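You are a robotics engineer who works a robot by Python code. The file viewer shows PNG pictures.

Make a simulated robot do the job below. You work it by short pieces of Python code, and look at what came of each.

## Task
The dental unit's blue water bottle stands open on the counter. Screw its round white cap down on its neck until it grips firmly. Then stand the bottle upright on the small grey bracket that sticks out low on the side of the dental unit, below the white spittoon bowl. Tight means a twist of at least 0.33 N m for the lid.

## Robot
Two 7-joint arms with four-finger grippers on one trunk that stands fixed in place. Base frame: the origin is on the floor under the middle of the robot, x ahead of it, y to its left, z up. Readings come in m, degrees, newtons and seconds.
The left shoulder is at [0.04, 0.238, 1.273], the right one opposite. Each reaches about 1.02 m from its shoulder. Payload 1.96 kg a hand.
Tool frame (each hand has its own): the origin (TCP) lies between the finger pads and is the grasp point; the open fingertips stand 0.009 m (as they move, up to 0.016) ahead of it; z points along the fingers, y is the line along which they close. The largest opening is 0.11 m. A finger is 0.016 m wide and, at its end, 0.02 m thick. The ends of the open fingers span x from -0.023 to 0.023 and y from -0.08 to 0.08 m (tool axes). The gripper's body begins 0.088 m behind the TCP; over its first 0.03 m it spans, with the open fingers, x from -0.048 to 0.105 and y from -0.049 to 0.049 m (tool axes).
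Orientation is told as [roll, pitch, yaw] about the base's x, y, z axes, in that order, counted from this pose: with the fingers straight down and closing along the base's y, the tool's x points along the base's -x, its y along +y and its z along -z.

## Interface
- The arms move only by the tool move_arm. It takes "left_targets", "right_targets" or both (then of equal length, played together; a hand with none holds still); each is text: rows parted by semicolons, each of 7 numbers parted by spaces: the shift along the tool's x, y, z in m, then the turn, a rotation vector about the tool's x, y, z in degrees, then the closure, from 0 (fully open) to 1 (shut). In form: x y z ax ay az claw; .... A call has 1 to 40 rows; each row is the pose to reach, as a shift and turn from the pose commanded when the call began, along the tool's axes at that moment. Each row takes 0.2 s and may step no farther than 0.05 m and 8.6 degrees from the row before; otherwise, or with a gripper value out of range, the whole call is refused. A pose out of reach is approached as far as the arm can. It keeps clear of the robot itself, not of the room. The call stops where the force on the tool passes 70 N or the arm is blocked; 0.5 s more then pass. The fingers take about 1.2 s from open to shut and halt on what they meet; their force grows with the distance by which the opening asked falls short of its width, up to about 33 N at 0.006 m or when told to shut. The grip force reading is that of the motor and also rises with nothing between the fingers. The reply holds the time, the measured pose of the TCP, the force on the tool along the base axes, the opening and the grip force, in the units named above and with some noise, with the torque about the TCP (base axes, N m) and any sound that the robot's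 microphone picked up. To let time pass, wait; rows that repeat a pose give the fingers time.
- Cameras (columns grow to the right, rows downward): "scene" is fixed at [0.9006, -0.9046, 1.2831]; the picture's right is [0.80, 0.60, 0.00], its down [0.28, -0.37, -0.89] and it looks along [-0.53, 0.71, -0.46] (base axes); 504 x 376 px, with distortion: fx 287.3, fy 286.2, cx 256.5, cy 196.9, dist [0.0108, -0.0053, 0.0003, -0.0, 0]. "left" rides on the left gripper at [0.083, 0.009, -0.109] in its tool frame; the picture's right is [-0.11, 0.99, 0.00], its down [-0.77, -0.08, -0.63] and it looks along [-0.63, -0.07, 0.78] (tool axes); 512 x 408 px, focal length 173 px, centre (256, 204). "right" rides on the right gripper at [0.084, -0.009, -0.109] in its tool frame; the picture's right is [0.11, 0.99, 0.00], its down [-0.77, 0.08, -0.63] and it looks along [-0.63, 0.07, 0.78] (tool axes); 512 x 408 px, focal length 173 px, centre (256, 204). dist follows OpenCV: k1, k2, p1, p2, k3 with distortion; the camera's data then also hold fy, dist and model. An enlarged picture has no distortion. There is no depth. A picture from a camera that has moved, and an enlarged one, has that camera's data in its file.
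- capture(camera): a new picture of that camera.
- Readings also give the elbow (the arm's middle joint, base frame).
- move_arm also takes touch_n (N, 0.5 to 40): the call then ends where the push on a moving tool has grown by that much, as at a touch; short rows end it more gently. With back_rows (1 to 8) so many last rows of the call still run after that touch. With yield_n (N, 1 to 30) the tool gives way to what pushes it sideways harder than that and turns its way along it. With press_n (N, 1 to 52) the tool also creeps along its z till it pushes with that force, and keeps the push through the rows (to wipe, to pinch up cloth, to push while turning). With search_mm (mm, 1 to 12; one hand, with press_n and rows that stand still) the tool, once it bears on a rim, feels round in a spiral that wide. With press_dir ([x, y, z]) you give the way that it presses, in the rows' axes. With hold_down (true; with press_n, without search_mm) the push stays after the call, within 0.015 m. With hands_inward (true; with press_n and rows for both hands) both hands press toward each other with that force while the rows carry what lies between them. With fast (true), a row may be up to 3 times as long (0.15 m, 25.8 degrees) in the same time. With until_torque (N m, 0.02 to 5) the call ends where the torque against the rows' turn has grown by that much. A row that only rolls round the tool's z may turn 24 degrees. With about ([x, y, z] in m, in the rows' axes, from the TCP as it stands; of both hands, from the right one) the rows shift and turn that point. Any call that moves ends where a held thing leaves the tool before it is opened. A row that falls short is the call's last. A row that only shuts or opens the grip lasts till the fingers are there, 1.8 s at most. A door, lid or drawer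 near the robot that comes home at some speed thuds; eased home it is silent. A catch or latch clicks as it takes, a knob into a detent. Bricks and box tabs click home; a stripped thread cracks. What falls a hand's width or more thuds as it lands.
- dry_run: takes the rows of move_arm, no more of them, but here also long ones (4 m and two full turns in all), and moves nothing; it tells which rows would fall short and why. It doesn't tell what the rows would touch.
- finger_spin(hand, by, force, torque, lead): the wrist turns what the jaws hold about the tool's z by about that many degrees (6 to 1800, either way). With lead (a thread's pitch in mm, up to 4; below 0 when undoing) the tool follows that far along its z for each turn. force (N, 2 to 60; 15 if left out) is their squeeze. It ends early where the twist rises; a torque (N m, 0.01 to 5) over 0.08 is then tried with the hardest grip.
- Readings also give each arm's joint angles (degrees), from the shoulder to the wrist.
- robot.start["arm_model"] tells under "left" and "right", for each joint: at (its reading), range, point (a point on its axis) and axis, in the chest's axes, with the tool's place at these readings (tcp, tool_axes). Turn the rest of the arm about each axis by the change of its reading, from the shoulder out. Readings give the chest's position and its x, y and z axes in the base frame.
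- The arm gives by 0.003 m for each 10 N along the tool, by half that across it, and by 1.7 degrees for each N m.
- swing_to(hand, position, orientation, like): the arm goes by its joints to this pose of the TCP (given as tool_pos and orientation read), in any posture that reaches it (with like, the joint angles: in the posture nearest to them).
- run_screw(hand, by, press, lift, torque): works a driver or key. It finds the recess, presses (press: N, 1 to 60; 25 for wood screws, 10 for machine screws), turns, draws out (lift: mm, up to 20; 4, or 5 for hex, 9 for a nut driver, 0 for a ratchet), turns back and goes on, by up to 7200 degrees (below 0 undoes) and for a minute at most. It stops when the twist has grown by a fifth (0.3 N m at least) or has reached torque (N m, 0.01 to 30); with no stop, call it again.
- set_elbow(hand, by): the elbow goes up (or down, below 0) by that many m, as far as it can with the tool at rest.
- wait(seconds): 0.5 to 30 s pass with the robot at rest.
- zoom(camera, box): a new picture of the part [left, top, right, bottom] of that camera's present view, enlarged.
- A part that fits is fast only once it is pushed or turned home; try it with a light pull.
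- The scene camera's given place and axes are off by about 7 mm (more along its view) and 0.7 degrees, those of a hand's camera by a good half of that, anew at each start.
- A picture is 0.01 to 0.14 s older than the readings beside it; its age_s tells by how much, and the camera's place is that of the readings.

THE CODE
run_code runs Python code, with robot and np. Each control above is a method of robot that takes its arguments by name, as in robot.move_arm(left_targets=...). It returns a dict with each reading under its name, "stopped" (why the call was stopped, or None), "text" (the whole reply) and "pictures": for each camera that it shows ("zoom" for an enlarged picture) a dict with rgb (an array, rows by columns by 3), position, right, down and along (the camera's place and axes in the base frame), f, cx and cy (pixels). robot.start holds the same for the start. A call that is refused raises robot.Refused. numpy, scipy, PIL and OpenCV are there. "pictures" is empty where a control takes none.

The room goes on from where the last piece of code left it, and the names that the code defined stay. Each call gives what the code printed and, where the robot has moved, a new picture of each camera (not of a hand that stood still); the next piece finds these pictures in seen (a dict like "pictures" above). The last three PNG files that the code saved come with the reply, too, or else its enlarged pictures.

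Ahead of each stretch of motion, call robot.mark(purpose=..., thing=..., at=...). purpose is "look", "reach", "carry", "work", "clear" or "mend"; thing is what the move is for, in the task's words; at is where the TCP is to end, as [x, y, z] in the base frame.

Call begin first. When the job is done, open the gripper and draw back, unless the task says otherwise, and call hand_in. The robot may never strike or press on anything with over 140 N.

Request:
begin()

```text
The code runs in /workdir/runs/start0.
time: 0.0
left_tool_pos: [0.4049, 0.1884, 1.2008]
left_orientation: [-0.2, 0.0, 2.4]
left_contact_force: [-0.4, 0.6, 0.0]
left_torque: [-0.01, -0.01, 0.01]
left_opening: 0.1098
left_finger_force: 0.1
left_joint angles: [100.3, 43.9, -74.0, 130.5, -114.6, 128.1, -133.3]
left_elbow: [0.3738, 0.5199, 1.3418]
right_tool_pos: [0.429, -0.1238, 1.2937]
right_orientation: [0.1, 0.2, 2.3]
right_contact_force: [0.3, -0.8, 0.2]
right_torque: [0.01, 0.02, -0.03]
right_opening: 0.1098
right_finger_force: 0.0
right_joint angles: [107.3, 32.0, -70.0, 116.8, -115.0, 138.1, -143.0]
right_elbow: [0.4102, -0.4467, 1.4]
chest position: [0.0004, -0.0007, 1.2738]
chest axes: [[1.0, 0.0, 0.0], [0.0, 1.0, 0.0], [0.0, 0.0, 1.0]]
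at 0 s; pictures: scene, right, left
```

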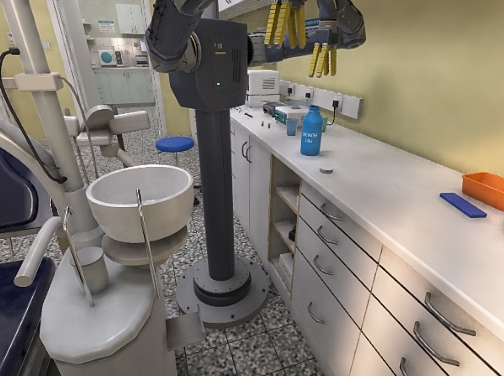

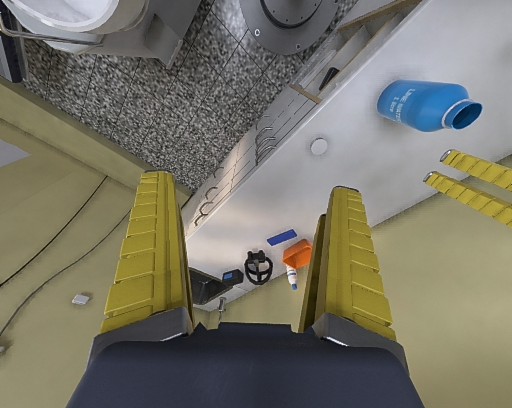

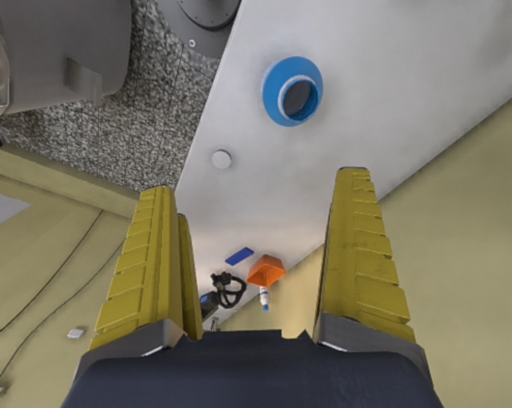

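```python
import json
from PIL import Image
S=robot.start
print([k for k in S])
print(json.dumps(S['arm_model'],default=lambda o: np.round(o,4).tolist()))
for c,p in S['pictures'].items():
    print(c,{k:(v if k!='rgb' else v.shape) for k,v in p.items()})
z1=robot.zoom(camera='scene',box=[270,90,370,190])
z2=robot.zoom(camera='scene',box=[130,270,260,376])
z3=robot.zoom(camera='left',box=[190,40,350,180])
for z in (z1,z2,z3):
    print({k:(v if k!='rgb' else v.shape) for k,v in z['pictures']['zoom'].items()})
```

```text
['stopped', 'text', 'time', 'left_tool_pos', 'left_orientation', 'left_contact_force', 'left_torque', 'left_opening', 'left_finger_force', 'left_joint angles', 'left_elbow', 'right_tool_pos', 'right_orientation', 'right_contact_force', 'right_torque', 'right_opening', 'right_finger_force', 'right_joint angles', 'right_elbow', 'chest position', 'chest axes', 'pictures', 'arm_model']
{"left": {"at": [100.34, 43.94, -73.98, 130.53, -114.6, 128.09, -133.29], "range": [[-66.0, 170.0], [-23.0, 147.0], [-147.0, 147.0], [2.0, 144.0], [-164.0, 164.0], [-164.0, 164.0], [-172.0, 172.0]], "point": [[0.04, 0.1611, 0.0], [0.04, 0.2383, 0.0], [0.1341, 0.3304, 0.0172], [0.3736, 0.5225, 0.0701], [0.4045, 0.4176, 0.1052], [0.4046, 0.1895, 0.1551], [0.4046, 0.1894, 0.1001]], "axis": [[0.0, -1.0, 0.0], [-0.1795, 0.0, 0.9838], [-0.7084, -0.6939, -0.1292], [0.3609, -0.1987, -0.9112], [-0.0007, 0.977, -0.2133], [0.6039, 0.6214, 0.4992], [0.0006, 0.001, 1.0]], "slides": [false, false, false, false, false, false, false], "tcp": [0.4045, 0.1892, -0.0728], "tool_axes": [[-0.999, -0.0438, 0.0006], [-0.0438, 0.999, -0.001], [-0.0006, -0.001, -1.0]]}, "right": {"at": [107.29, 32.01, -69.97, 116.8, -115.0, 138.13, -143.0], "range": [[-66.0, 170.0], [-23.0, 147.0], [-147.0, 147.0], [2.0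, 144.0], [-164.0, 164.0], [-164.0, 164.0], [-172.0, 172.0]], "point": [[0.04, -0.1611, 0.0], [0.04, -0.2383, 0.0], [0.1475, -0.3087, 0.0335], [0.4106, -0.4466, 0.1272], [0.4367, -0.3459, 0.1759], [0.4293, -0.124, 0.2484], [0.4293, -0.1239, 0.1934]], "axis": [[0.0, -1.0, 0.0], [0.2972, 0.0, -0.9548], [0.8096, -0.5301, 0.252], [-0.4526, -0.2904, 0.8431], [-0.0314, 0.9501, 0.3104], [-0.5495, 0.671, -0.4979], [-0.0014, 0.0023, -1.0]], "slides": [false, false, false, false, false, false, false], "tcp": [0.429, -0.1235, 0.0205], "tool_axes": [[-0.9992, -0.0406, 0.0013], [-0.0407, 0.9992, 0.0023], [-0.0014, 0.0023, -1.0]]}}
scene {'position': array([ 0.9006, -0.9046,  1.2831]), 'right': array([0.8021, 0.5972, 0.    ]), 'down': array([ 0.2759, -0.3706, -0.8869]), 'along': array([-0.5296,  0.7114, -0.462 ]), 'f': 287.3, 'cx': 256.5, 'cy': 196.9, 'fy': 286.2, 'dist': array([ 0.0108, -0.0053,  0.0003, -0.    ,  0.    ]), 'model': 'radial', 'age_s': 0.017, 'rgb': (376, 504, 3)}
right {'position': array([ 0.3473, -0.1373,  1.4031]), 'right': array([-0.1478,  0.9891,  0.0019]), 'down': array([0.7692, 0.1138, 0.6288]), 'along': array([ 0.6217,  0.0944, -0.7775]), 'f': 173.0, 'cx': 256.0, 'cy': 204.0, 'age_s': 0.054, 'rgb': (408, 512, 3)}
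left {'position': array([0.322 , 0.1948, 1.3092]), 'right': array([ 6.34e-02,  9.98e-01, -6.00e-04]), 'down': array([ 0.7761, -0.049 ,  0.6288]), 'along': array([ 0.6275, -0.0403, -0.7776]), 'f': 173.0, 'cx': 256.0, 'cy': 204.0, 'age_s': 0.034, 'rgb': (408, 512, 3)}
{'position': array([ 0.9006, -0.9046,  1.2831]), 'right': array([0.8021, 0.5972, 0.    ]), 'down': array([ 0.2759, -0.3706, -0.8869]), 'along': array([-0.5296,  0.7114, -0.462 ]), 'f': 1079.2, 'cx': 13.7, 'cy': 402.5, 'age_s': 0.017, 'rgb': (376, 504, 3)}
{'position': array([ 0.9006, -0.9046,  1.2831]), 'right': array([0.8021, 0.5972, 0.    ]), 'down': array([ 0.2759, -0.3706, -0.8869]), 'along': array([-0.5296,  0.7114, -0.462 ]), 'f': 1021.0, 'cx': 469.8, 'cy': -260.2, 'age_s': 0.017, 'rgb': (376, 504, 3)}
{'position': array([0.322 , 0.1948, 1.3092]), 'right': array([ 6.34e-02,  9.98e-01, -6.00e-04]), 'down': array([ 0.7761, -0.049 ,  0.6288]), 'along': array([ 0.6275, -0.0403, -0.7776]), 'f': 504.1, 'cx': 215.2, 'cy': 477.9, 'age_s': 0.034, 'rgb': (408, 512, 3)}
at 0 s; pictures: 002_zoom.png, 003_zoom.png, 004_zoom.png
```

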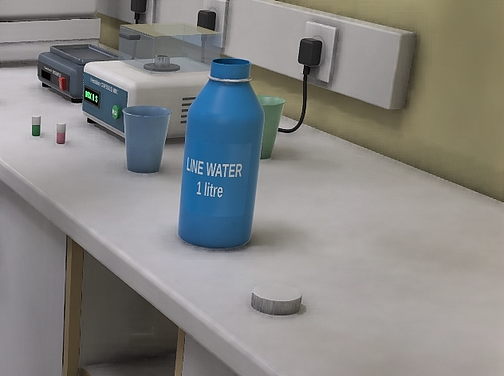

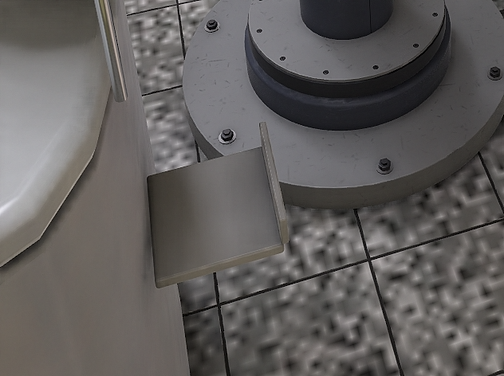

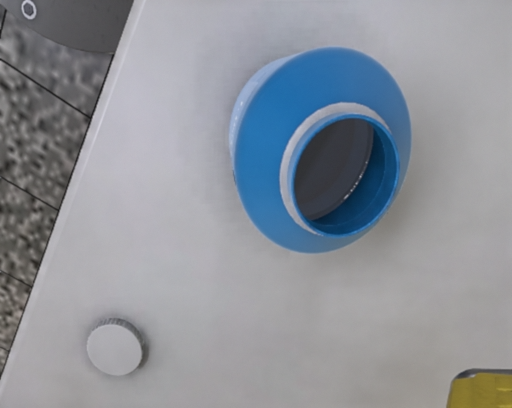

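```python
import cv2
from scipy.spatial.transform import Rotation as Rot
def Z(cam,box):
    return robot.zoom(camera=cam,box=box)['pictures']['zoom']
def save(p,name,s=2):
    im=Image.fromarray(p['rgb'] if isinstance(p,dict) else p)
    im.resize((im.width*s,im.height*s),Image.BICUBIC).save(name)
def ray(p,u,v):
    x=(u-p['cx'])/p['f']; y=(v-p['cy'])/p.get('fy',p['f'])
    if 'dist' in p:
        x,y=cv2.undistortPoints(np.array([[[x,y]]],float),np.eye(3),np.array(p['dist'],float))[0,0]
    d=p['right']*x+p['down']*y+p['along']
    return np.array(p['position']),d/np.linalg.norm(d)
def proj(p,P):
    P=np.atleast_2d(P)-p['position']
    z=P@p['along'];x=P@p['right']/z;y=P@p['down']/z
    if 'dist' in p:
        k=p['dist'];r2=x*x+y*y;g=1+k[0]*r2+k[1]*r2*r2;x=x*g;y=y*g
    return np.c_[x*p['f']+p['cx'],y*p.get('fy',p['f'])+p['cy']]
def tri(*rays):
    A=np.zeros((3,3));b=np.zeros(3)
    for o,d in rays:
        M=np.eye(3)-np.outer(d,d);A+=M;b+=M@o
    P=np.linalg.solve(A,b)
    return P,[float(np.linalg.norm(np.cross(P-o,d))) for o,d in rays]
def onz(r,z):
    o,d=r;return o+d*(z-o[2])/d[2]
np.set_printoptions(precision=4,suppress=True)
zs_b=Z('scene',[280,100,355,160]); zr_b=Z('right',[370,55,490,150]); zl_b=Z('left',[250,50,340,130])
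save(zs_b,'a.png');save(zr_b,'b.png');save(zl_b,'c.png')
```

```text
at 0 s; pictures: a.png, b.png, c.png
```

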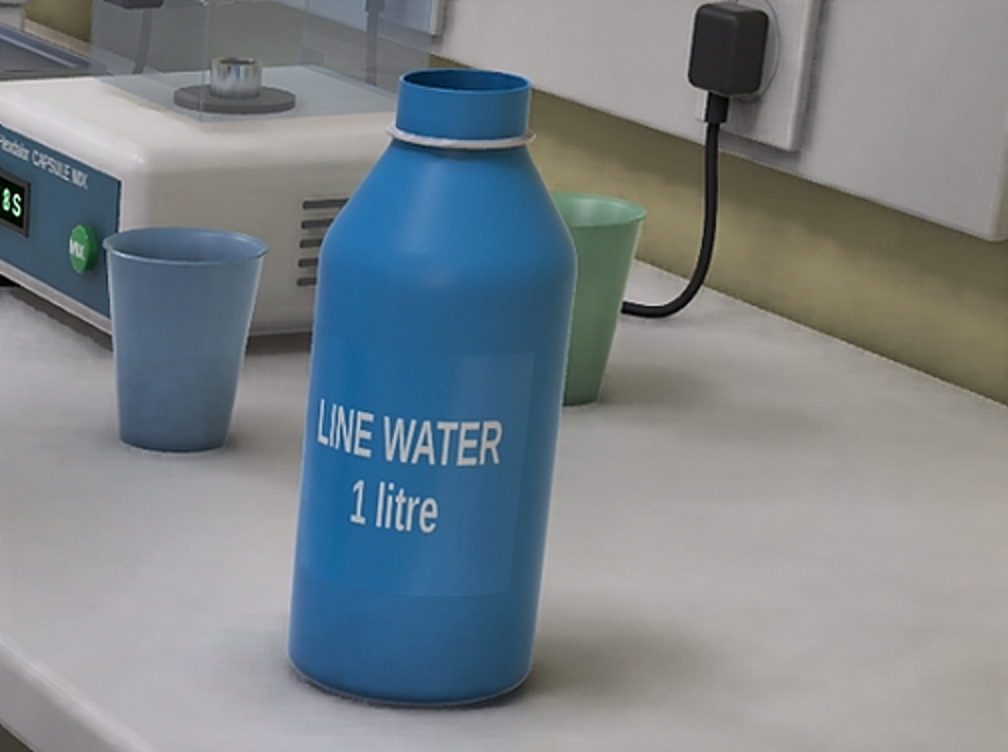

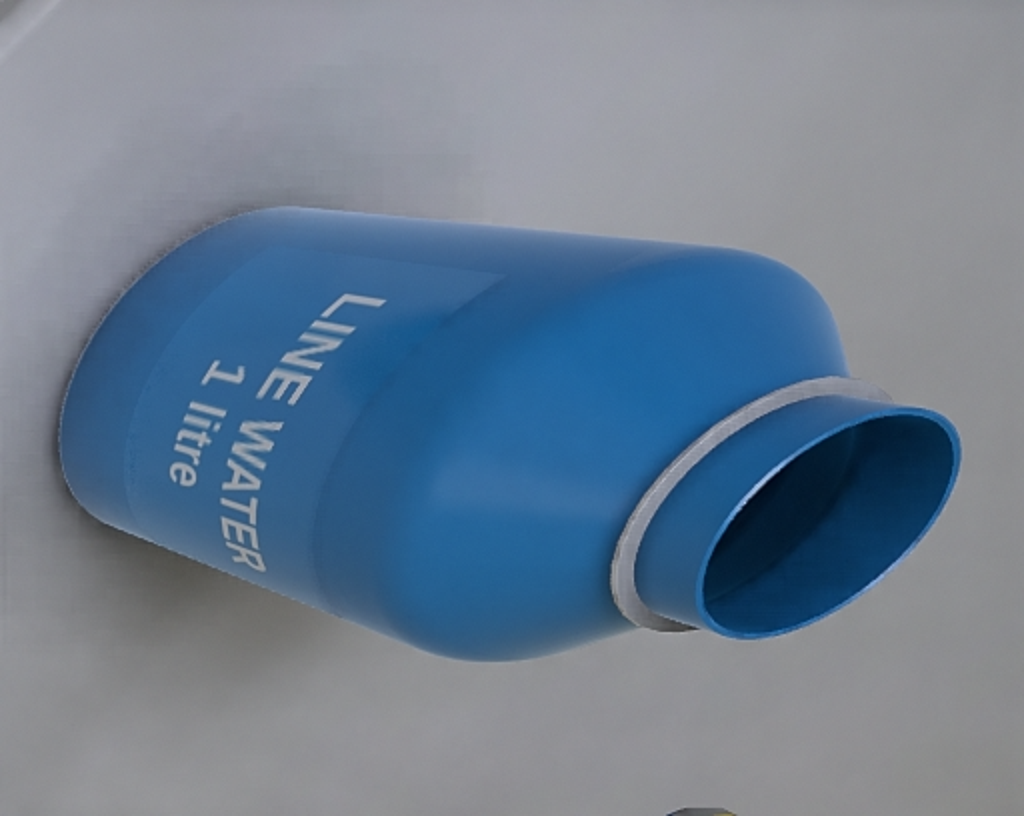

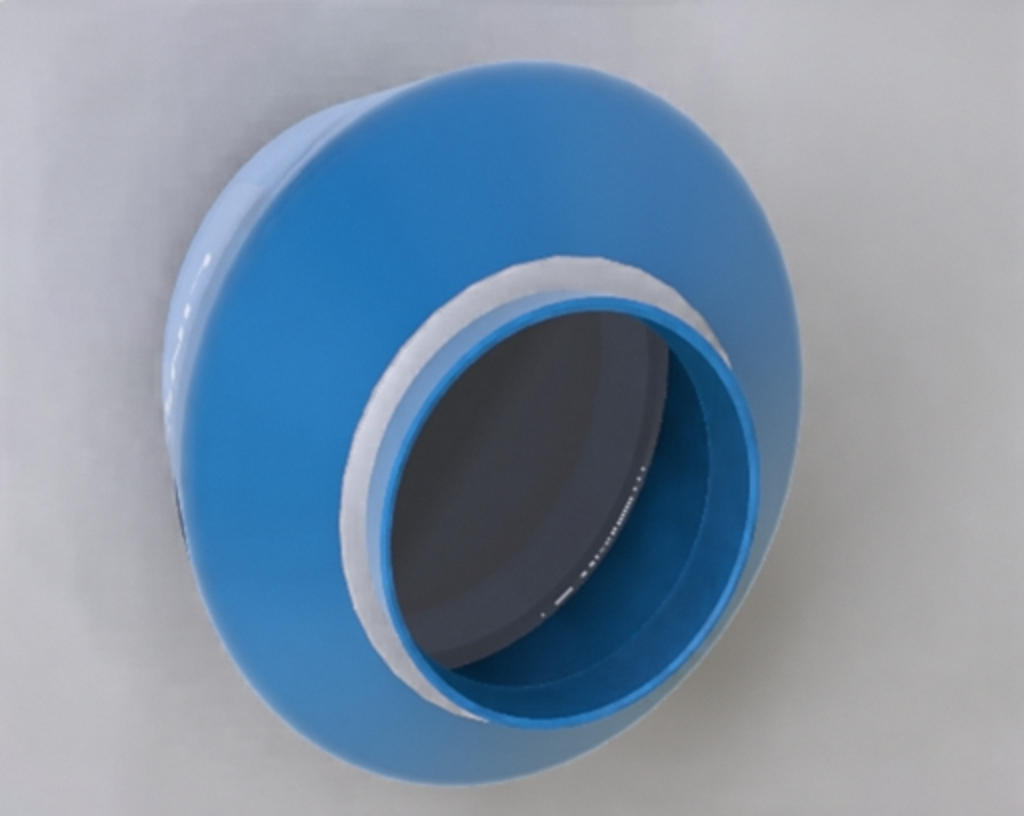

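```python
from scipy.optimize import least_squares
def H(pts,s=2): # picture at scale s -> pixel coordinates
    return np.array(pts,float)/s
def fitcirc(views,x0,fixz=None,fixr=None):
    def res(x):
        z=x[2] if fixz is None else fixz; r=x[3] if fixr is None else fixr
        out=[]
        for p,pts in views:
            a=np.linspace(0,2*np.pi,1441)
            C=np.c_[x[0]+r*np.cos(a),x[1]+r*np.sin(a),a*0+z]
            uv=proj(p,C)
            sc=np.linalg.norm(C[0]-p['position'])/p['f']*1000*((C[0]-p['position'])@p['along']/np.linalg.norm(C[0]-p['position']))
            for q in pts:
                i=np.argmin(np.linalg.norm(uv[:-1]-q,axis=1)); t=uv[i+1]-uv[i];t/=np.linalg.norm(t)
                d=q-uv[i];out.append((t[0]*d[1]-t[1]*d[0])*sc)
        return np.array(out)
    r=least_squares(res,x0,x_scale=0.001,diff_step=None);return r.x,np.round(r.fun,1)
rimS=H([(400,79),(465,68),(532,84),(465,93)])
rimR=H([(697,590),(750,640),(880,578),(961,455),(900,406),(750,490)])
rimL=H([(381,540),(545,729),(760,480),(595,296),(440,381),(700,650)])
print(tri(ray(zs_b,466/2,81/2),ray(zr_b,829/2,523/2),ray(zl_b,570/2,512/2)))
print(tri(ray(zr_b,829/2,523/2),ray(zl_b,570/2,512/2)))
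print(fitcirc([(zs_b,rimS),(zr_b,rimR),(zl_b,rimL)],[0.35,0.24,1.08,0.022]))
print(fitcirc([(zr_b,rimR),(zl_b,rimL)],[0.35,0.24,1.08,0.022]))
zs_c=Z('scene',[300,150,355,190]); zr_c=Z('right',[290,122,350,170]); zl_c=Z('left',[192,136,252,184])
save(zs_c,'a.png');save(zr_c,'b.png');save(zl_c,'c.png')
```

```text
(array([0.3578, 0.2441, 1.0654]), [0.007624729858172812, 0.005014700542942016, 0.00323600556863021])
(array([0.3613, 0.2475, 1.0639]), [0.0014545341097614783, 0.0014545341097614906])
(array([0.3612, 0.2461, 1.0646, 0.0231]), array([10.3, -0.5, -2.1,  1.8, -0.3,  1.9,  0.2, -2.3, -3.7, -1.8, -1.6,
       -0.5,  0.4, -0.7, -1.4,  0.6]))
(array([0.3624, 0.2471, 1.0641, 0.0225]), array([-0.1,  1.4,  0.1, -1.2, -1.7, -0.8,  0.1, -0.9,  0.3,  1.6,  0.9,
       -0.1]))
at 0 s; pictures: a.png, b.png, c.png
```

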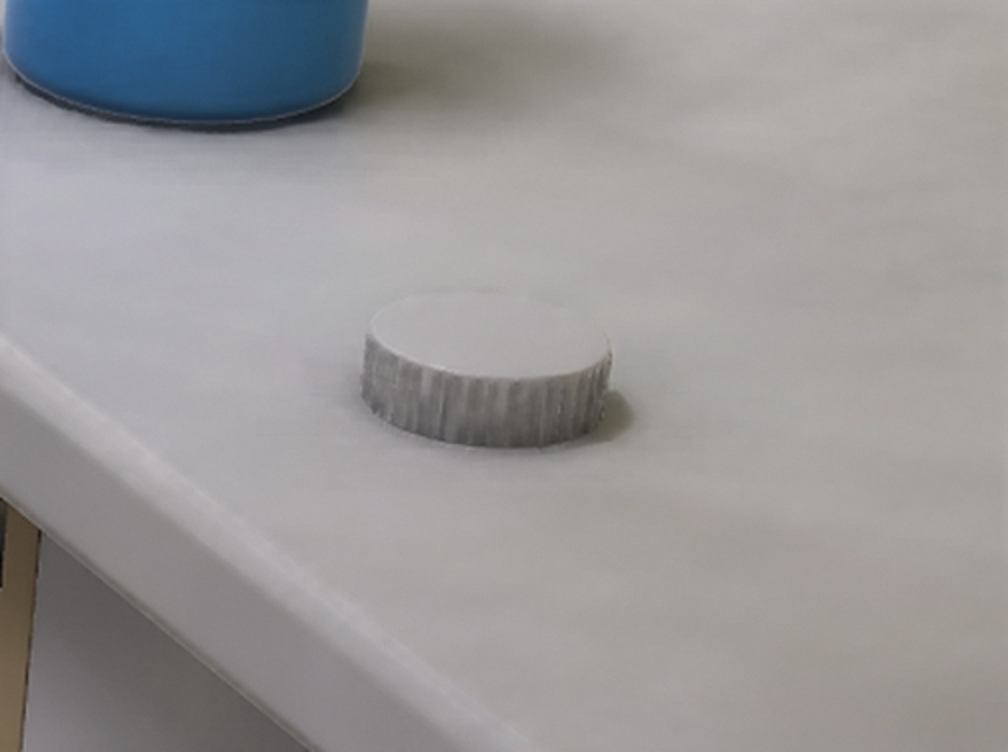

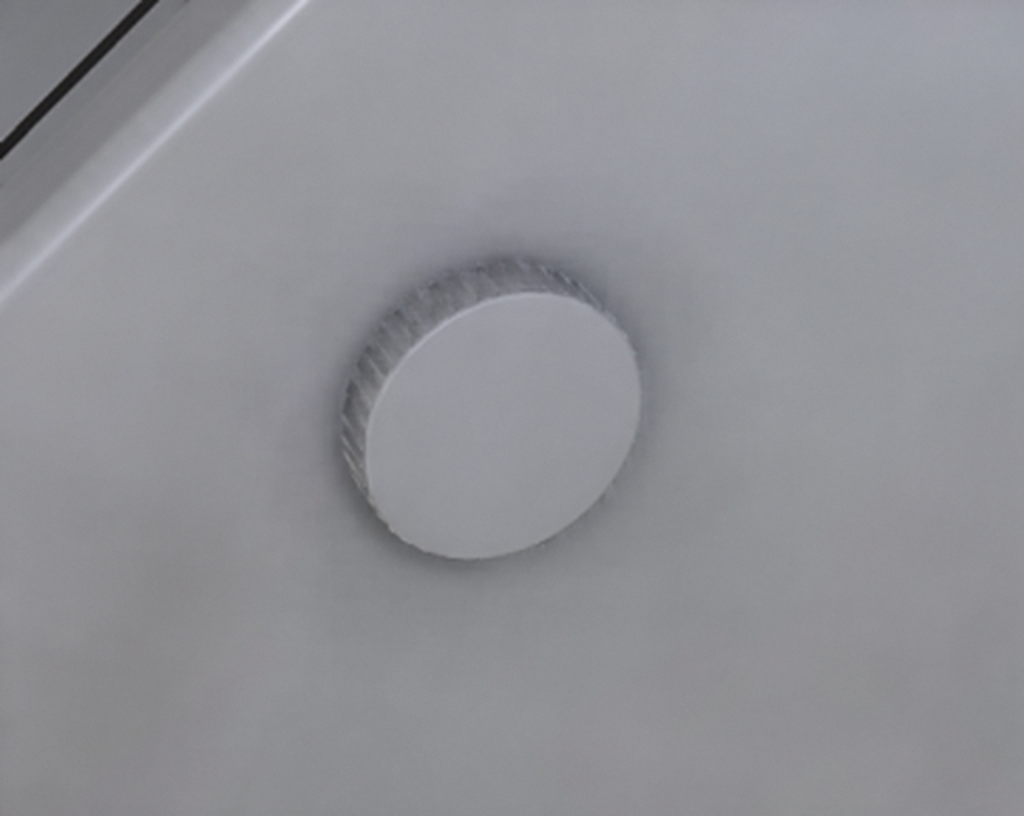

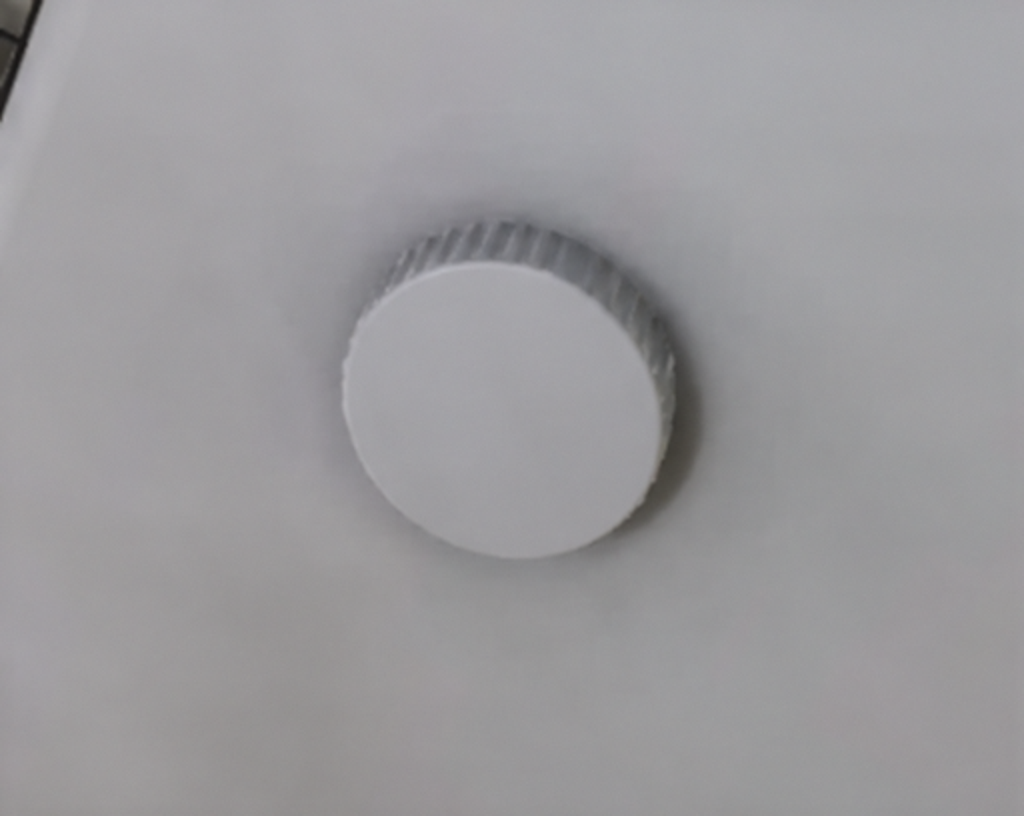

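```python
print(tri(ray(zs_c,490/2,335/2),ray(zr_c,503/2,426/2),ray(zl_c,503/2,410/2)))
print(tri(ray(zr_c,503/2,426/2),ray(zl_c,503/2,410/2)))
capR=H([(366,460),(470,559),(640,395),(535,293),(410,350),(590,507)])
capL=H([(343,385),(480,263),(662,430),(525,558),(400,510),(610,315)])
print(fitcirc([(zr_c,capR),(zl_c,capL)],[0.52,0.08,0.9,0.025]))
# bottle base
baseS=H([(289,655),(330,691),(415,706),(500,695),(530,672)])
baseR=H([(58,440),(85,515),(100,320),(180,245),(270,208)])
print(fitcirc([(zs_b,baseS),(zr_b,baseR)],[0.36,0.245,0.86,0.043]))
for z in (0.84,0.85,0.86,0.87): print(z,fitcirc([(zr_b,baseR)],[0.36,0.245,0.86,0.043],fixz=z))
zs_k=Z('scene',[140,290,235,361]); zr_k=Z('right',[120,0,220,80]); zl_k=Z('left',[40,40,140,120])
save(zs_k,'a.png');save(zr_k,'b.png');save(zl_k,'c.png')
```

```text
(array([0.5106, 0.0862, 0.8762]), [0.010125266739625195, 0.004846599268823836, 0.005784043833395549])
(array([0.5167, 0.089 , 0.8728]), [1.624526536626525e-05, 1.6245265366415797e-05])
(array([0.5173, 0.0889, 0.8731, 0.0248]), array([-0.4, -0.1, -0.3, -0. , -0. , -0.2,  0.3,  0. ,  0.3,  0.2,  0.1,
        0.1]))
(array([0.3616, 0.239 , 0.8638, 0.0432]), array([ 9.9,  6.4,  3.8, -0.1, -5.8, -1.8,  3.5, -3.4, -4.9, -4. ]))
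0.84 (array([0.3655, 0.2607, 0.86  , 0.0463]), array([-0.5,  0.2,  0.6, -0.3,  0. ]))
0.85 (array([0.3652, 0.2537, 0.8303, 0.0455]), array([-0.5,  0.2,  0.6, -0.3,  0. ]))
0.86 (array([0.3648, 0.2466, 0.86  , 0.0447]), array([-0.5,  0.2,  0.6, -0.3,  0. ]))
0.87 (array([0.3645, 0.2395, 0.8442, 0.0438]), array([-0.5,  0.2,  0.6, -0.3,  0. ]))
at 0 s; pictures: a.png, b.png, c.png
```

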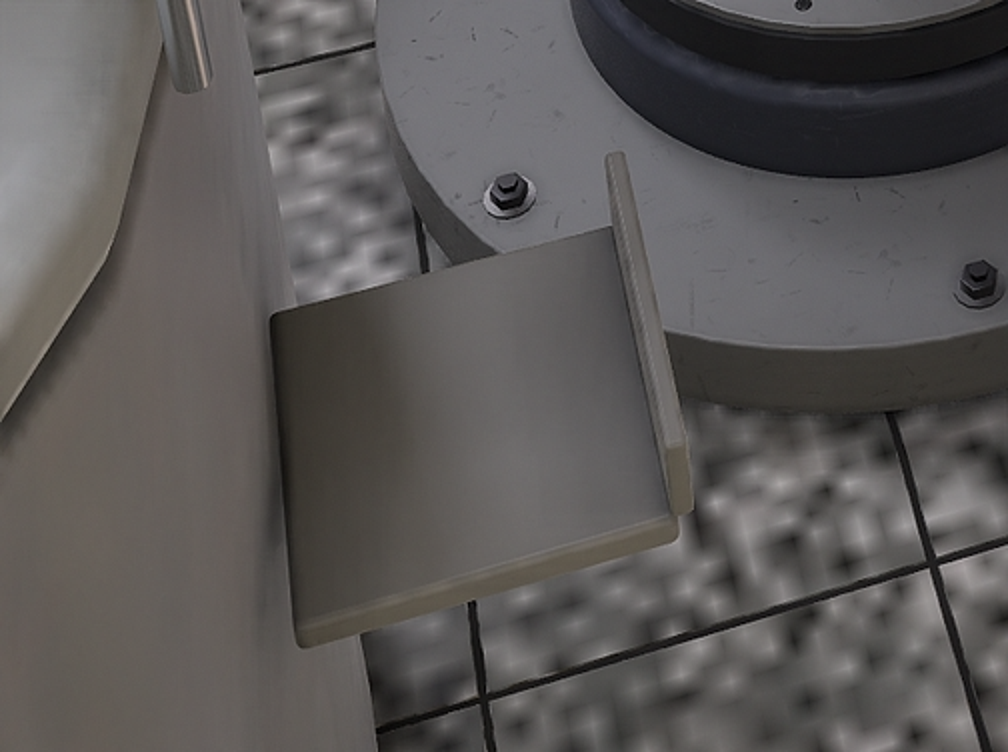

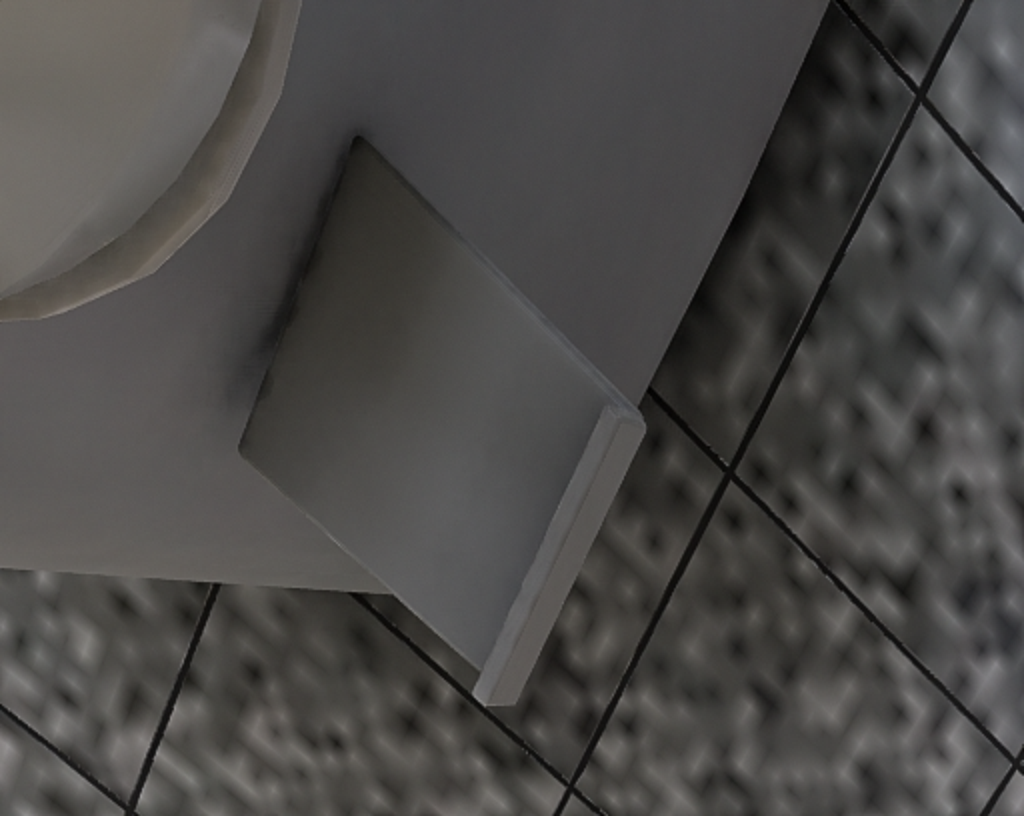

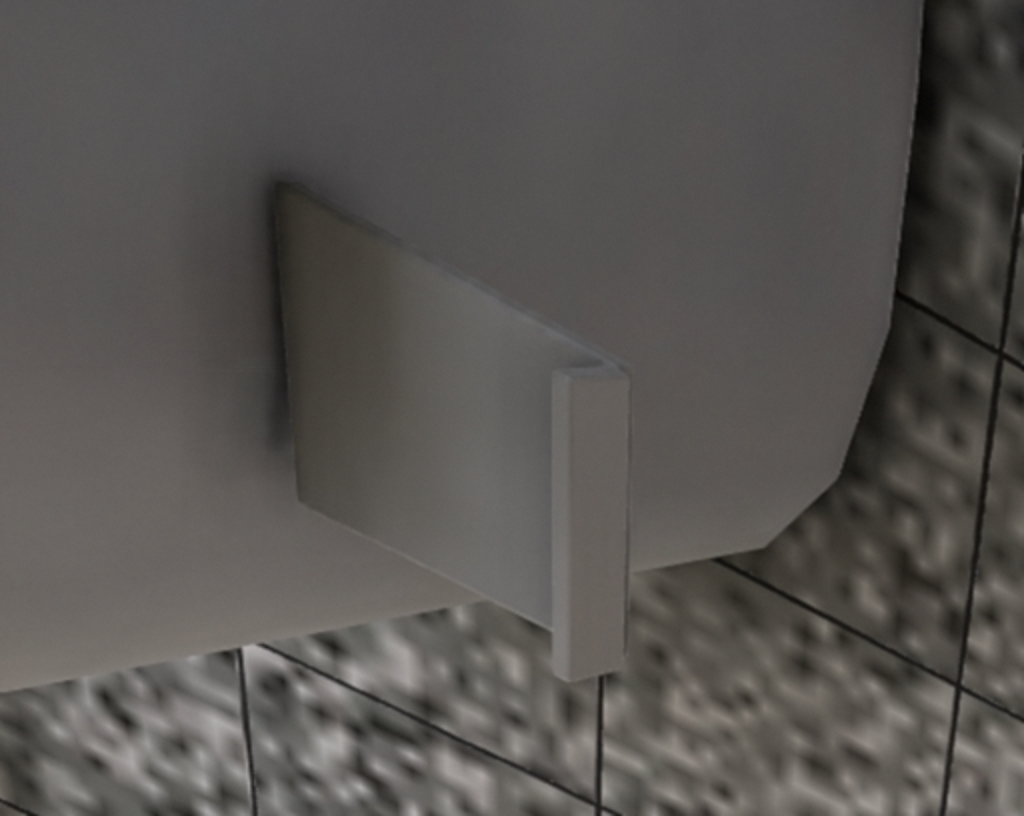

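```python
K={'innerFar':[(271,317),(357,138),(276,184)],'innerNear':[(297,628),(239,451),(299,500)],
'lipFarTop':[(615,154),(612,408),(561,373)],'lipNearTop':[(677,444),(481,699),(561,676)]}
for k,v in K.items():
    rs=[ray(p,q[0]/2,q[1]/2) for p,q in zip((zs_k,zr_k,zl_k),v)]
    print(k,tri(*rs),tri(*rs[1:]))
for z in (0.5,0.52,0.54,0.56):
    print(z,[onz(ray(zs_k,u/2,v/2),z)[:2] for u,v in [(271,317),(297,628),(612,226),(672,514)]])
zs_u=Z('scene',[20,130,280,376]); zr_u=Z('right',[0,0,200,160]); zl_u=Z('left',[0,0,200,160])
save(zs_u,'a.png');save(zr_u,'b.png');save(zl_u,'c.png')
```

```text
innerFar (array([ 0.2517, -0.5371,  0.4421]), [0.013567764409440207, 0.005043723670525137, 0.009029511851315912]) (array([ 0.2558, -0.5425,  0.425 ]), [0.0008029690038241551, 0.0008029690038240648])
innerNear (array([ 0.3476, -0.6016,  0.4431]), [0.013538866756301211, 0.0051765725398449, 0.009005877964743631]) (array([ 0.3533, -0.6088,  0.425 ]), [0.0006015522062229565, 0.00060155220622297])
lipFarTop (array([ 0.3142, -0.4418,  0.4743]), [0.012245977897021717, 0.004509231468081711, 0.00831953395301463]) (array([ 0.3189, -0.4458,  0.4588]), [0.0008000964508534117, 0.0008000964508534025])
lipNearTop (array([ 0.412 , -0.5066,  0.4758]), [0.013198775408691568, 0.005158277836785644, 0.00843534722574541]) (array([ 0.4185, -0.5102,  0.4624]), [0.000650102694294299, 0.0006501026942942838])
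0.5 [array([ 0.2824, -0.566 ]), array([ 0.3718, -0.6264]), array([ 0.3406, -0.4802]), array([ 0.4293, -0.54  ])]
0.52 [array([ 0.2981, -0.5747]), array([ 0.3853, -0.6335]), array([ 0.3549, -0.491 ]), array([ 0.4413, -0.5493])]
0.54 [array([ 0.3139, -0.5833]), array([ 0.3988, -0.6406]), array([ 0.3692, -0.5019]), array([ 0.4533, -0.5586])]
0.56 [array([ 0.3297, -0.592 ]), array([ 0.4123, -0.6477]), array([ 0.3835, -0.5127]), array([ 0.4654, -0.568 ])]
at 0 s; pictures: a.png, b.png, c.png
```

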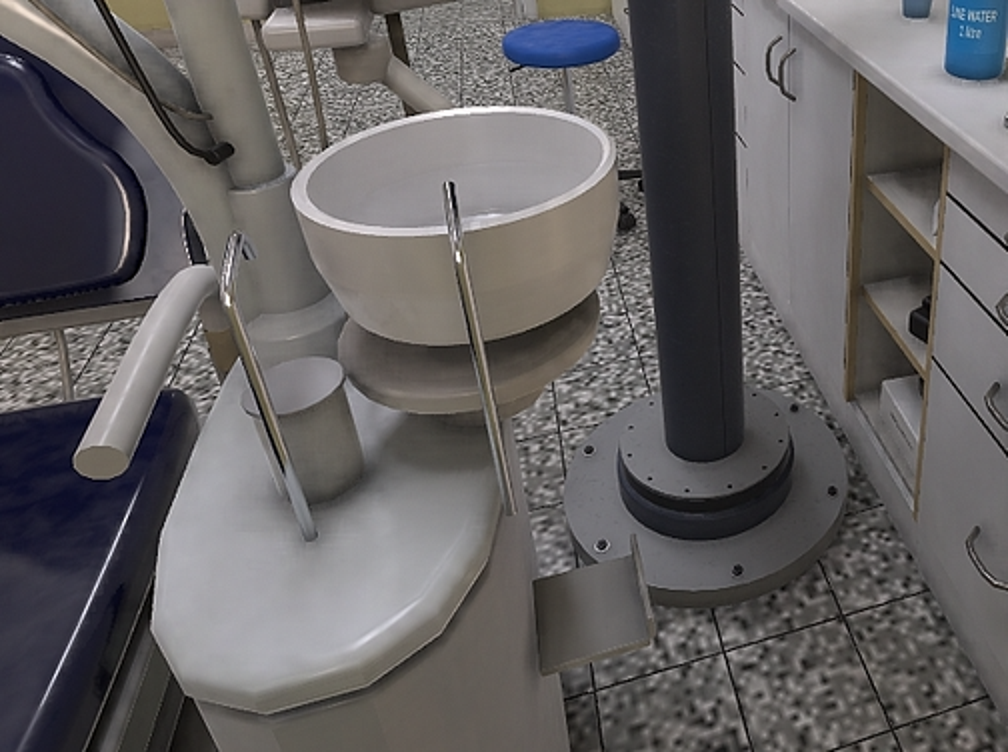

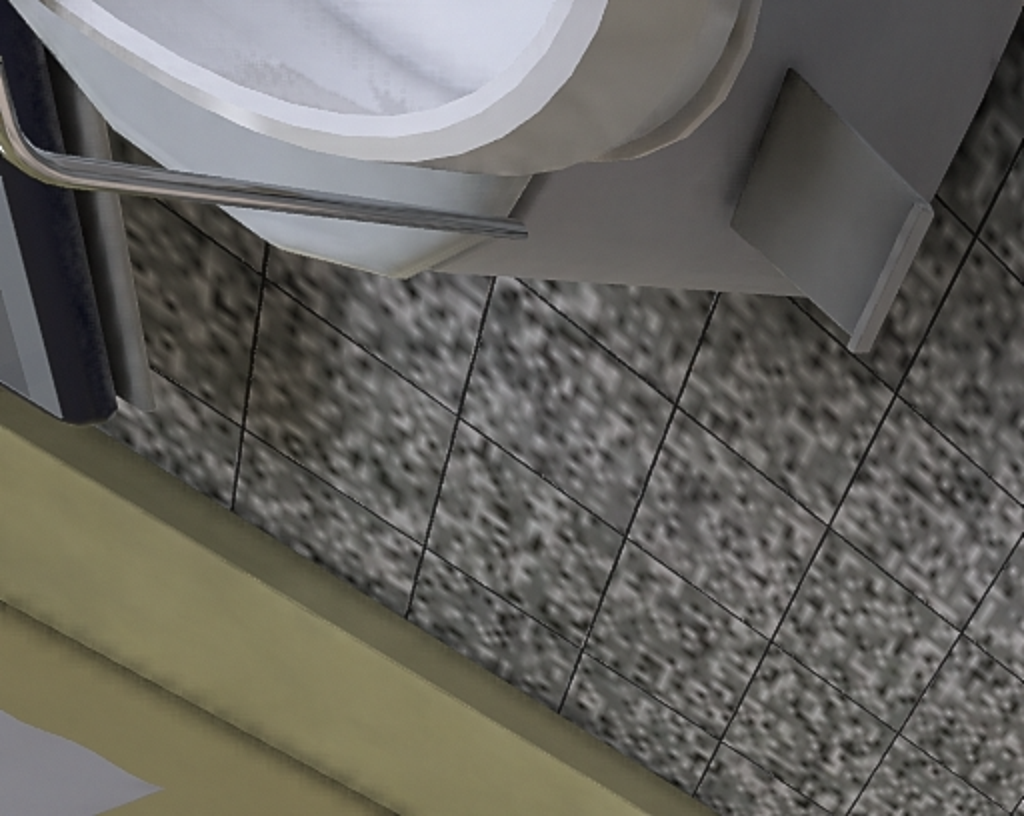

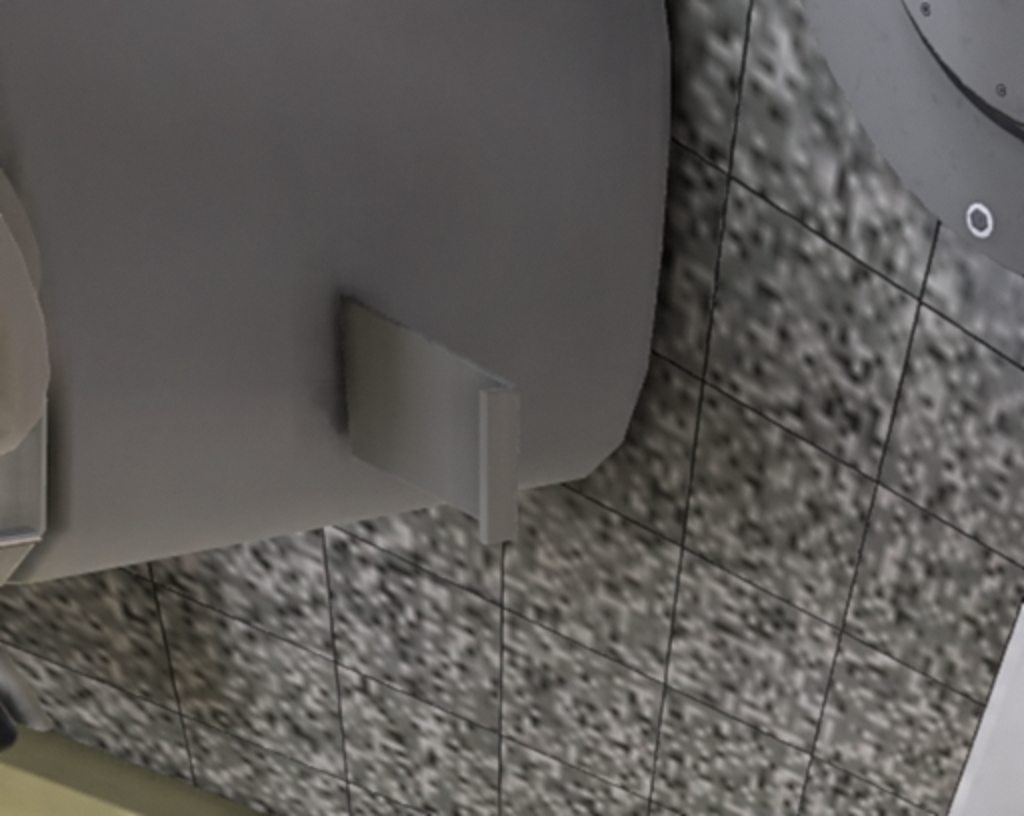

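```python
bowlS=H([(290,192),(400,120),(510,106),(580,119),(616,152),(570,202),(400,237),(320,224)])
bowlR=H([(130,80),(260,137),(370,162),(500,137),(572,72),(605,5)])
print('bowl',fitcirc([(zs_u,bowlS),(zr_u,bowlR)],[0.25,-0.6,0.98,0.13]))
dishS=H([(338,350),(360,392),(420,414),(480,410),(560,377),(598,325)])
dishR=H([(630,160),(685,140),(727,100),(755,45)])
print('dish',fitcirc([(zs_u,dishS),(zr_u,dishR)],[0.25,-0.6,0.8,0.11]))
print('pipe bottom',tri(ray(zs_u,510/2,513/2),ray(zr_u,526/2,229/2),ray(zl_u,38/2,535/2)))
print('pipe bend',tri(ray(zs_u,459/2,258/2),ray(zr_u,50/2,170/2)))
# counter edge
P0=S['pictures']
print('edge L',[onz(ray(P0['left'],u,v),0.857) for u,v in [(241,0),(205,110),(176,187)]])
zs_f=Z('scene',[165,250,335,376]); zr_f=Z('right',[170,0,350,143]); zl_f=Z('left',[100,0,260,128])
save(zs_f,'a.png');save(zr_f,'b.png');save(zl_f,'c.png')
```

```text
bowl (array([ 0.2079, -0.5021,  0.9442,  0.1443]), array([ 1.8,  1. , -0.5, -5.4, -9.8, -3. , -2.3, -1.6,  1. , -0.6,  0.1,
        1.9,  3.1,  2.9]))
dish (array([ 0.2068, -0.521 ,  0.7733,  0.1305]), array([  0.2,  -2.3,   2.5,   2.7,  -0.9, -12.5,   0.6,   1.9,   2.2,
         1.8]))
pipe bottom (array([ 0.3672, -0.6091,  0.6842]), [0.012612862266442967, 0.0048573465016385, 0.00784515426376632])
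pipe bend (array([ 0.3668, -0.6101,  0.9465]), [0.007216621686248913, 0.007216621686249023])
edge L [array([0.2347, 0.1742, 0.857 ]), array([0.3976, 0.0704, 0.857 ]), array([ 0.6033, -0.073 ,  0.857 ])]
at 0 s; pictures: a.png, b.png, c.png
```

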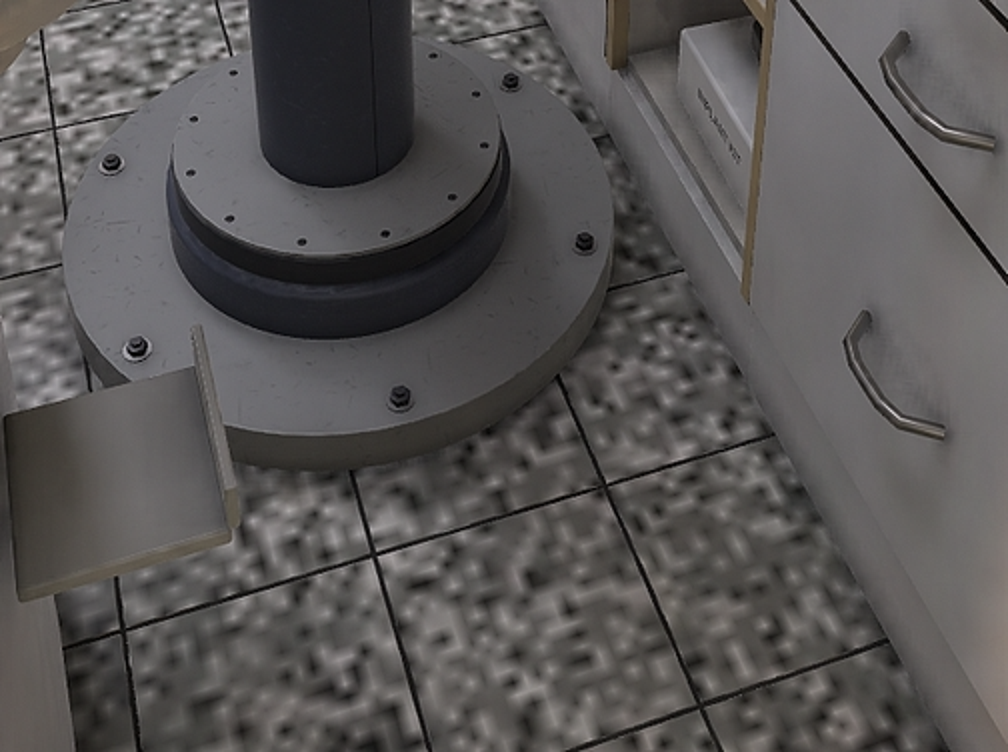

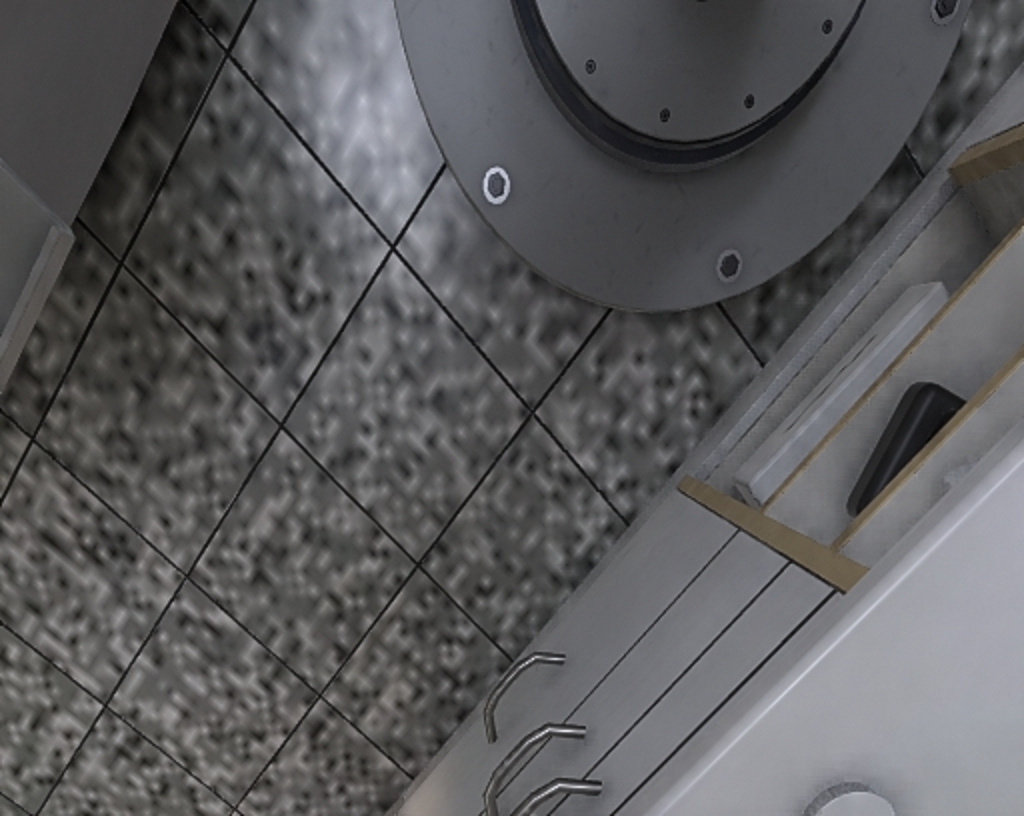

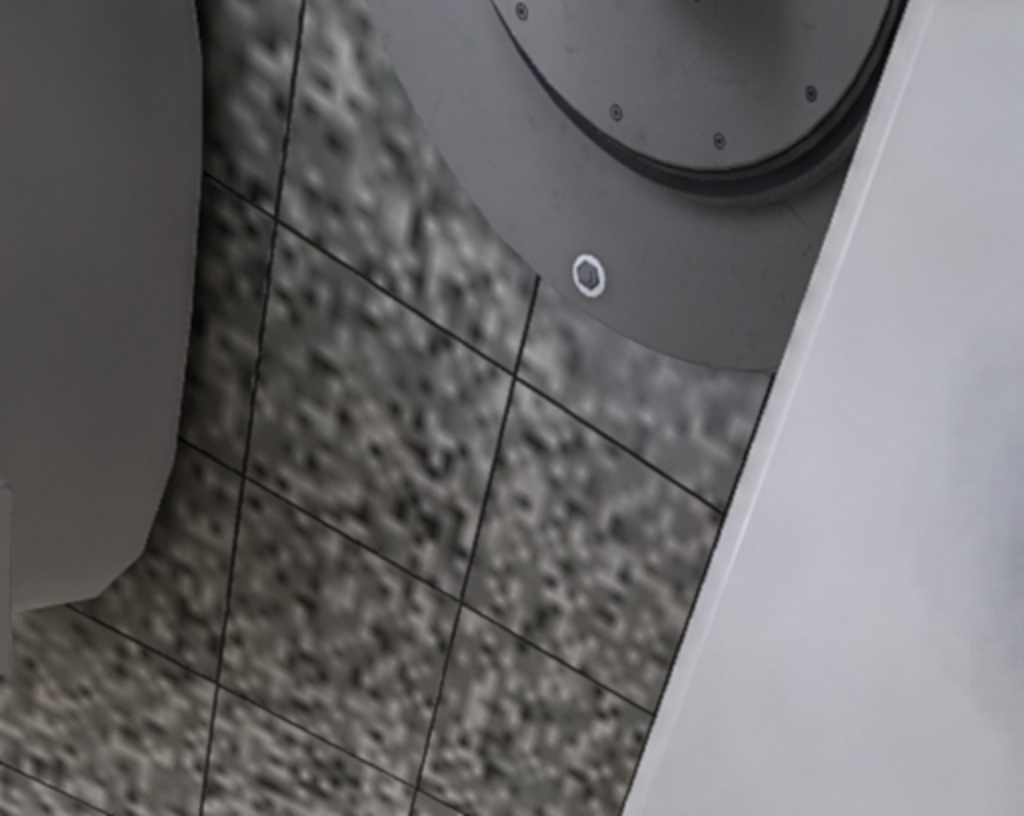

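```python
obs=[]
def add(name,*o):
    for cam,p,uv in o: obs.append((name,cam,p,np.array(uv)/2))
def add3(name,ps,s=None,r=None,l=None):
    for c,p,uv in zip((0,1,2),ps,(s,r,l)):
        if uv is not None: add(name,(c,p,uv))
F=(zs_f,zr_f,zl_f)
add3('T1',F,(374,554),(394,249),(516,374));add3('T2',F,(604,485),(533,412));add3('T3',F,(701,707),(419,565))
add3('T4',F,(124,630),(229,54),(277,218));add3('T5',F,None,(282,428),(462,601));add3('T6',F,None,(121,262),(245,476))
add3('B1',F,(400,399),(496,186),(589,275));add3('B2',F,(584,244),(729,266));add3('B3',F,(511,83),(945,8))
add3('s1',F,(302,242),(591,66),(616,113));add3('s2',F,(385,233),(665,115),(719,141));add3('s3',F,(452,197),(749,101),(811,93));add3('s4',F,(484,146),(827,26));add3('s0',F,(230,218),None,(521,11))
for k,v in K.items(): add3('K'+k,(zs_k,zr_k,zl_k),*v)
add3('cap',(zs_c,zr_c,zl_c),(490,335),(503,426),(503,410))
add3('rim',(zs_b,zr_b,zl_b),(466,81),(826,527),(569,520))
names=sorted({o[0] for o in obs})
def corr(p,d):
    R=Rot.from_rotvec(d[3:]).as_matrix();q=dict(p);q['position']=p['position']+d[:3]
    for k in('right','down','along'):q[k]=R@p[k]
    return q
X0=np.array([tri(*[ray(o[2],*o[3]) for o in obs if o[0]==n])[0] for n in names])
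def res(x):
    D=x[:18].reshape(3,6);X=x[18:].reshape(-1,3);out=[]
    for n,c,p,uv in obs:
        out+=list((proj(corr(p,D[c]),X[names.index(n)])[0]-uv)/p['f']/(0.001 if n!='rim' else 0.003))
    for c,(a,b) in enumerate([(0.007,0.7),(0.004,0.4),(0.004,0.4)]):
        out+=list(D[c,:3]/a)+list(D[c,3:]/np.radians(b))
    for i,n in enumerate(names):
        if n[0]=='T':out.append(X[i,2]/0.002)
    for g in 'Bs':
        I=[i for i,n in enumerate(names) if n[0]==g];r=np.hypot(X[I,0],X[I,1]);out+=list((r-r.mean())/0.001)+list((X[I,2]-X[I,2].mean())/0.001)
    return np.array(out)
r=least_squares(res,np.r_[np.zeros(18),X0.ravel()])
D=r.x[:18].reshape(3,6);X=dict(zip(names,r.x[18:].reshape(-1,3)))
print(r.cost,D[:,:3],np.degrees(D[:,3:]))
for n in names:print(n,X[n])
cs=lambda p:corr(p,D[0]); cr=lambda p:corr(p,D[1]); cl=lambda p:corr(p,D[2])
print('rim',fitcirc([(cs(zs_b),rimS),(cr(zr_b),rimR),(cl(zl_b),rimL)],[0.35,0.24,1.08,0.022]))
print('cap',fitcirc([(cr(zr_c),capR),(cl(zl_c),capL)],[0.52,0.08,0.9,0.025]))
print('base',fitcirc([(cs(zs_b),baseS),(cr(zr_b),baseR)],[0.36,0.245,0.86,0.043]))
print('bowl',fitcirc([(cs(zs_u),bowlS),(cr(zr_u),bowlR)],[0.25,-0.6,0.98,0.13]))
print('dish',fitcirc([(cs(zs_u),dishS),(cr(zr_u),dishR)],[0.25,-0.6,0.8,0.11]))
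print('pipe bottom',tri(ray(cs(zs_u),510/2,513/2),ray(cr(zr_u),526/2,229/2),ray(cl(zl_u),38/2,535/2)))
```

```text
2371.632945406135 [[-0.0034 -0.0199 -0.031 ]
 [-0.0018 -0.0107 -0.0024]
 [-0.0056  0.0009  0.0067]] [[ 2.0095 -0.9792 -0.902 ]
 [ 0.9014 -0.2447  0.8622]
 [ 0.36    0.0725  1.0846]]
B1 [ 0.2145 -0.1366  0.0479]
B2 [0.2346 0.1073 0.0475]
B3 [0.0352 0.2503 0.0471]
KinnerFar [ 0.2648 -0.5318  0.4335]
KinnerNear [ 0.3619 -0.5957  0.4332]
KlipFarTop [ 0.3255 -0.4376  0.464 ]
KlipNearTop [ 0.4251 -0.5018  0.4644]
T1 [ 0.2734 -0.2336  0.001 ]
T2 [ 0.3863 -0.065  -0.0002]
T3 [ 0.5557 -0.1766 -0.0013]
T4 [ 0.1634 -0.4021  0.0047]
T5 [ 0.4433 -0.346  -0.0012]
T6 [ 0.3318 -0.5169 -0.0015]
cap [0.5172 0.0934 0.8664]
rim [0.3566 0.2535 1.0576]
s0 [ 0.0725 -0.1288  0.1137]
s1 [ 0.1275 -0.0757  0.1073]
s2 [ 0.1464 -0.0029  0.1023]
s3 [0.1266 0.0726 0.1   ]
s4 [0.0762 0.1304 0.1001]
rim (array([0.3574, 0.2522, 1.0604, 0.0236]), array([-2. ,  1.2,  3.1,  0.1, -0.1, -0.5, -1.3, -2.3, -0.7,  0.4, -0.6,
       -1.3,  0.8,  1.9,  0.6,  0.1]))
cap (array([0.518 , 0.0931, 0.8663, 0.0254]), array([-0.7, -1. , -0.1,  0.8,  0.4, -0.6, -0.1, -0.8,  0.8,  1.1,  0.5,
       -0.2]))
base (array([0.3608, 0.2541, 0.856 , 0.0477]), array([-6.1,  0.9,  2.1,  0.9,  1.1,  0.3, -2.3,  2.5,  1.2, -0.2]))
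bowl (array([ 0.2224, -0.5123,  0.922 ,  0.1369]), array([-2.7, -0.7,  2.7,  2. ,  2. ,  1.3,  2.6,  2.2,  3.3, -0.6, -2. ,
       -2.5, -0.5,  0.7]))
dish (array([ 0.2227, -0.5261,  0.7425,  0.119 ]), array([ 1.8, -3.3,  1.2,  1.8,  0.9,  0.7,  0.1, -0.7, -0.6,  0.1]))
pipe bottom (array([ 0.3804, -0.6102,  0.6711]), [0.002069055156373528, 0.0030742752549008123, 0.0026489469076266432])
at 0 s; pictures: none, as the robot has not moved
```

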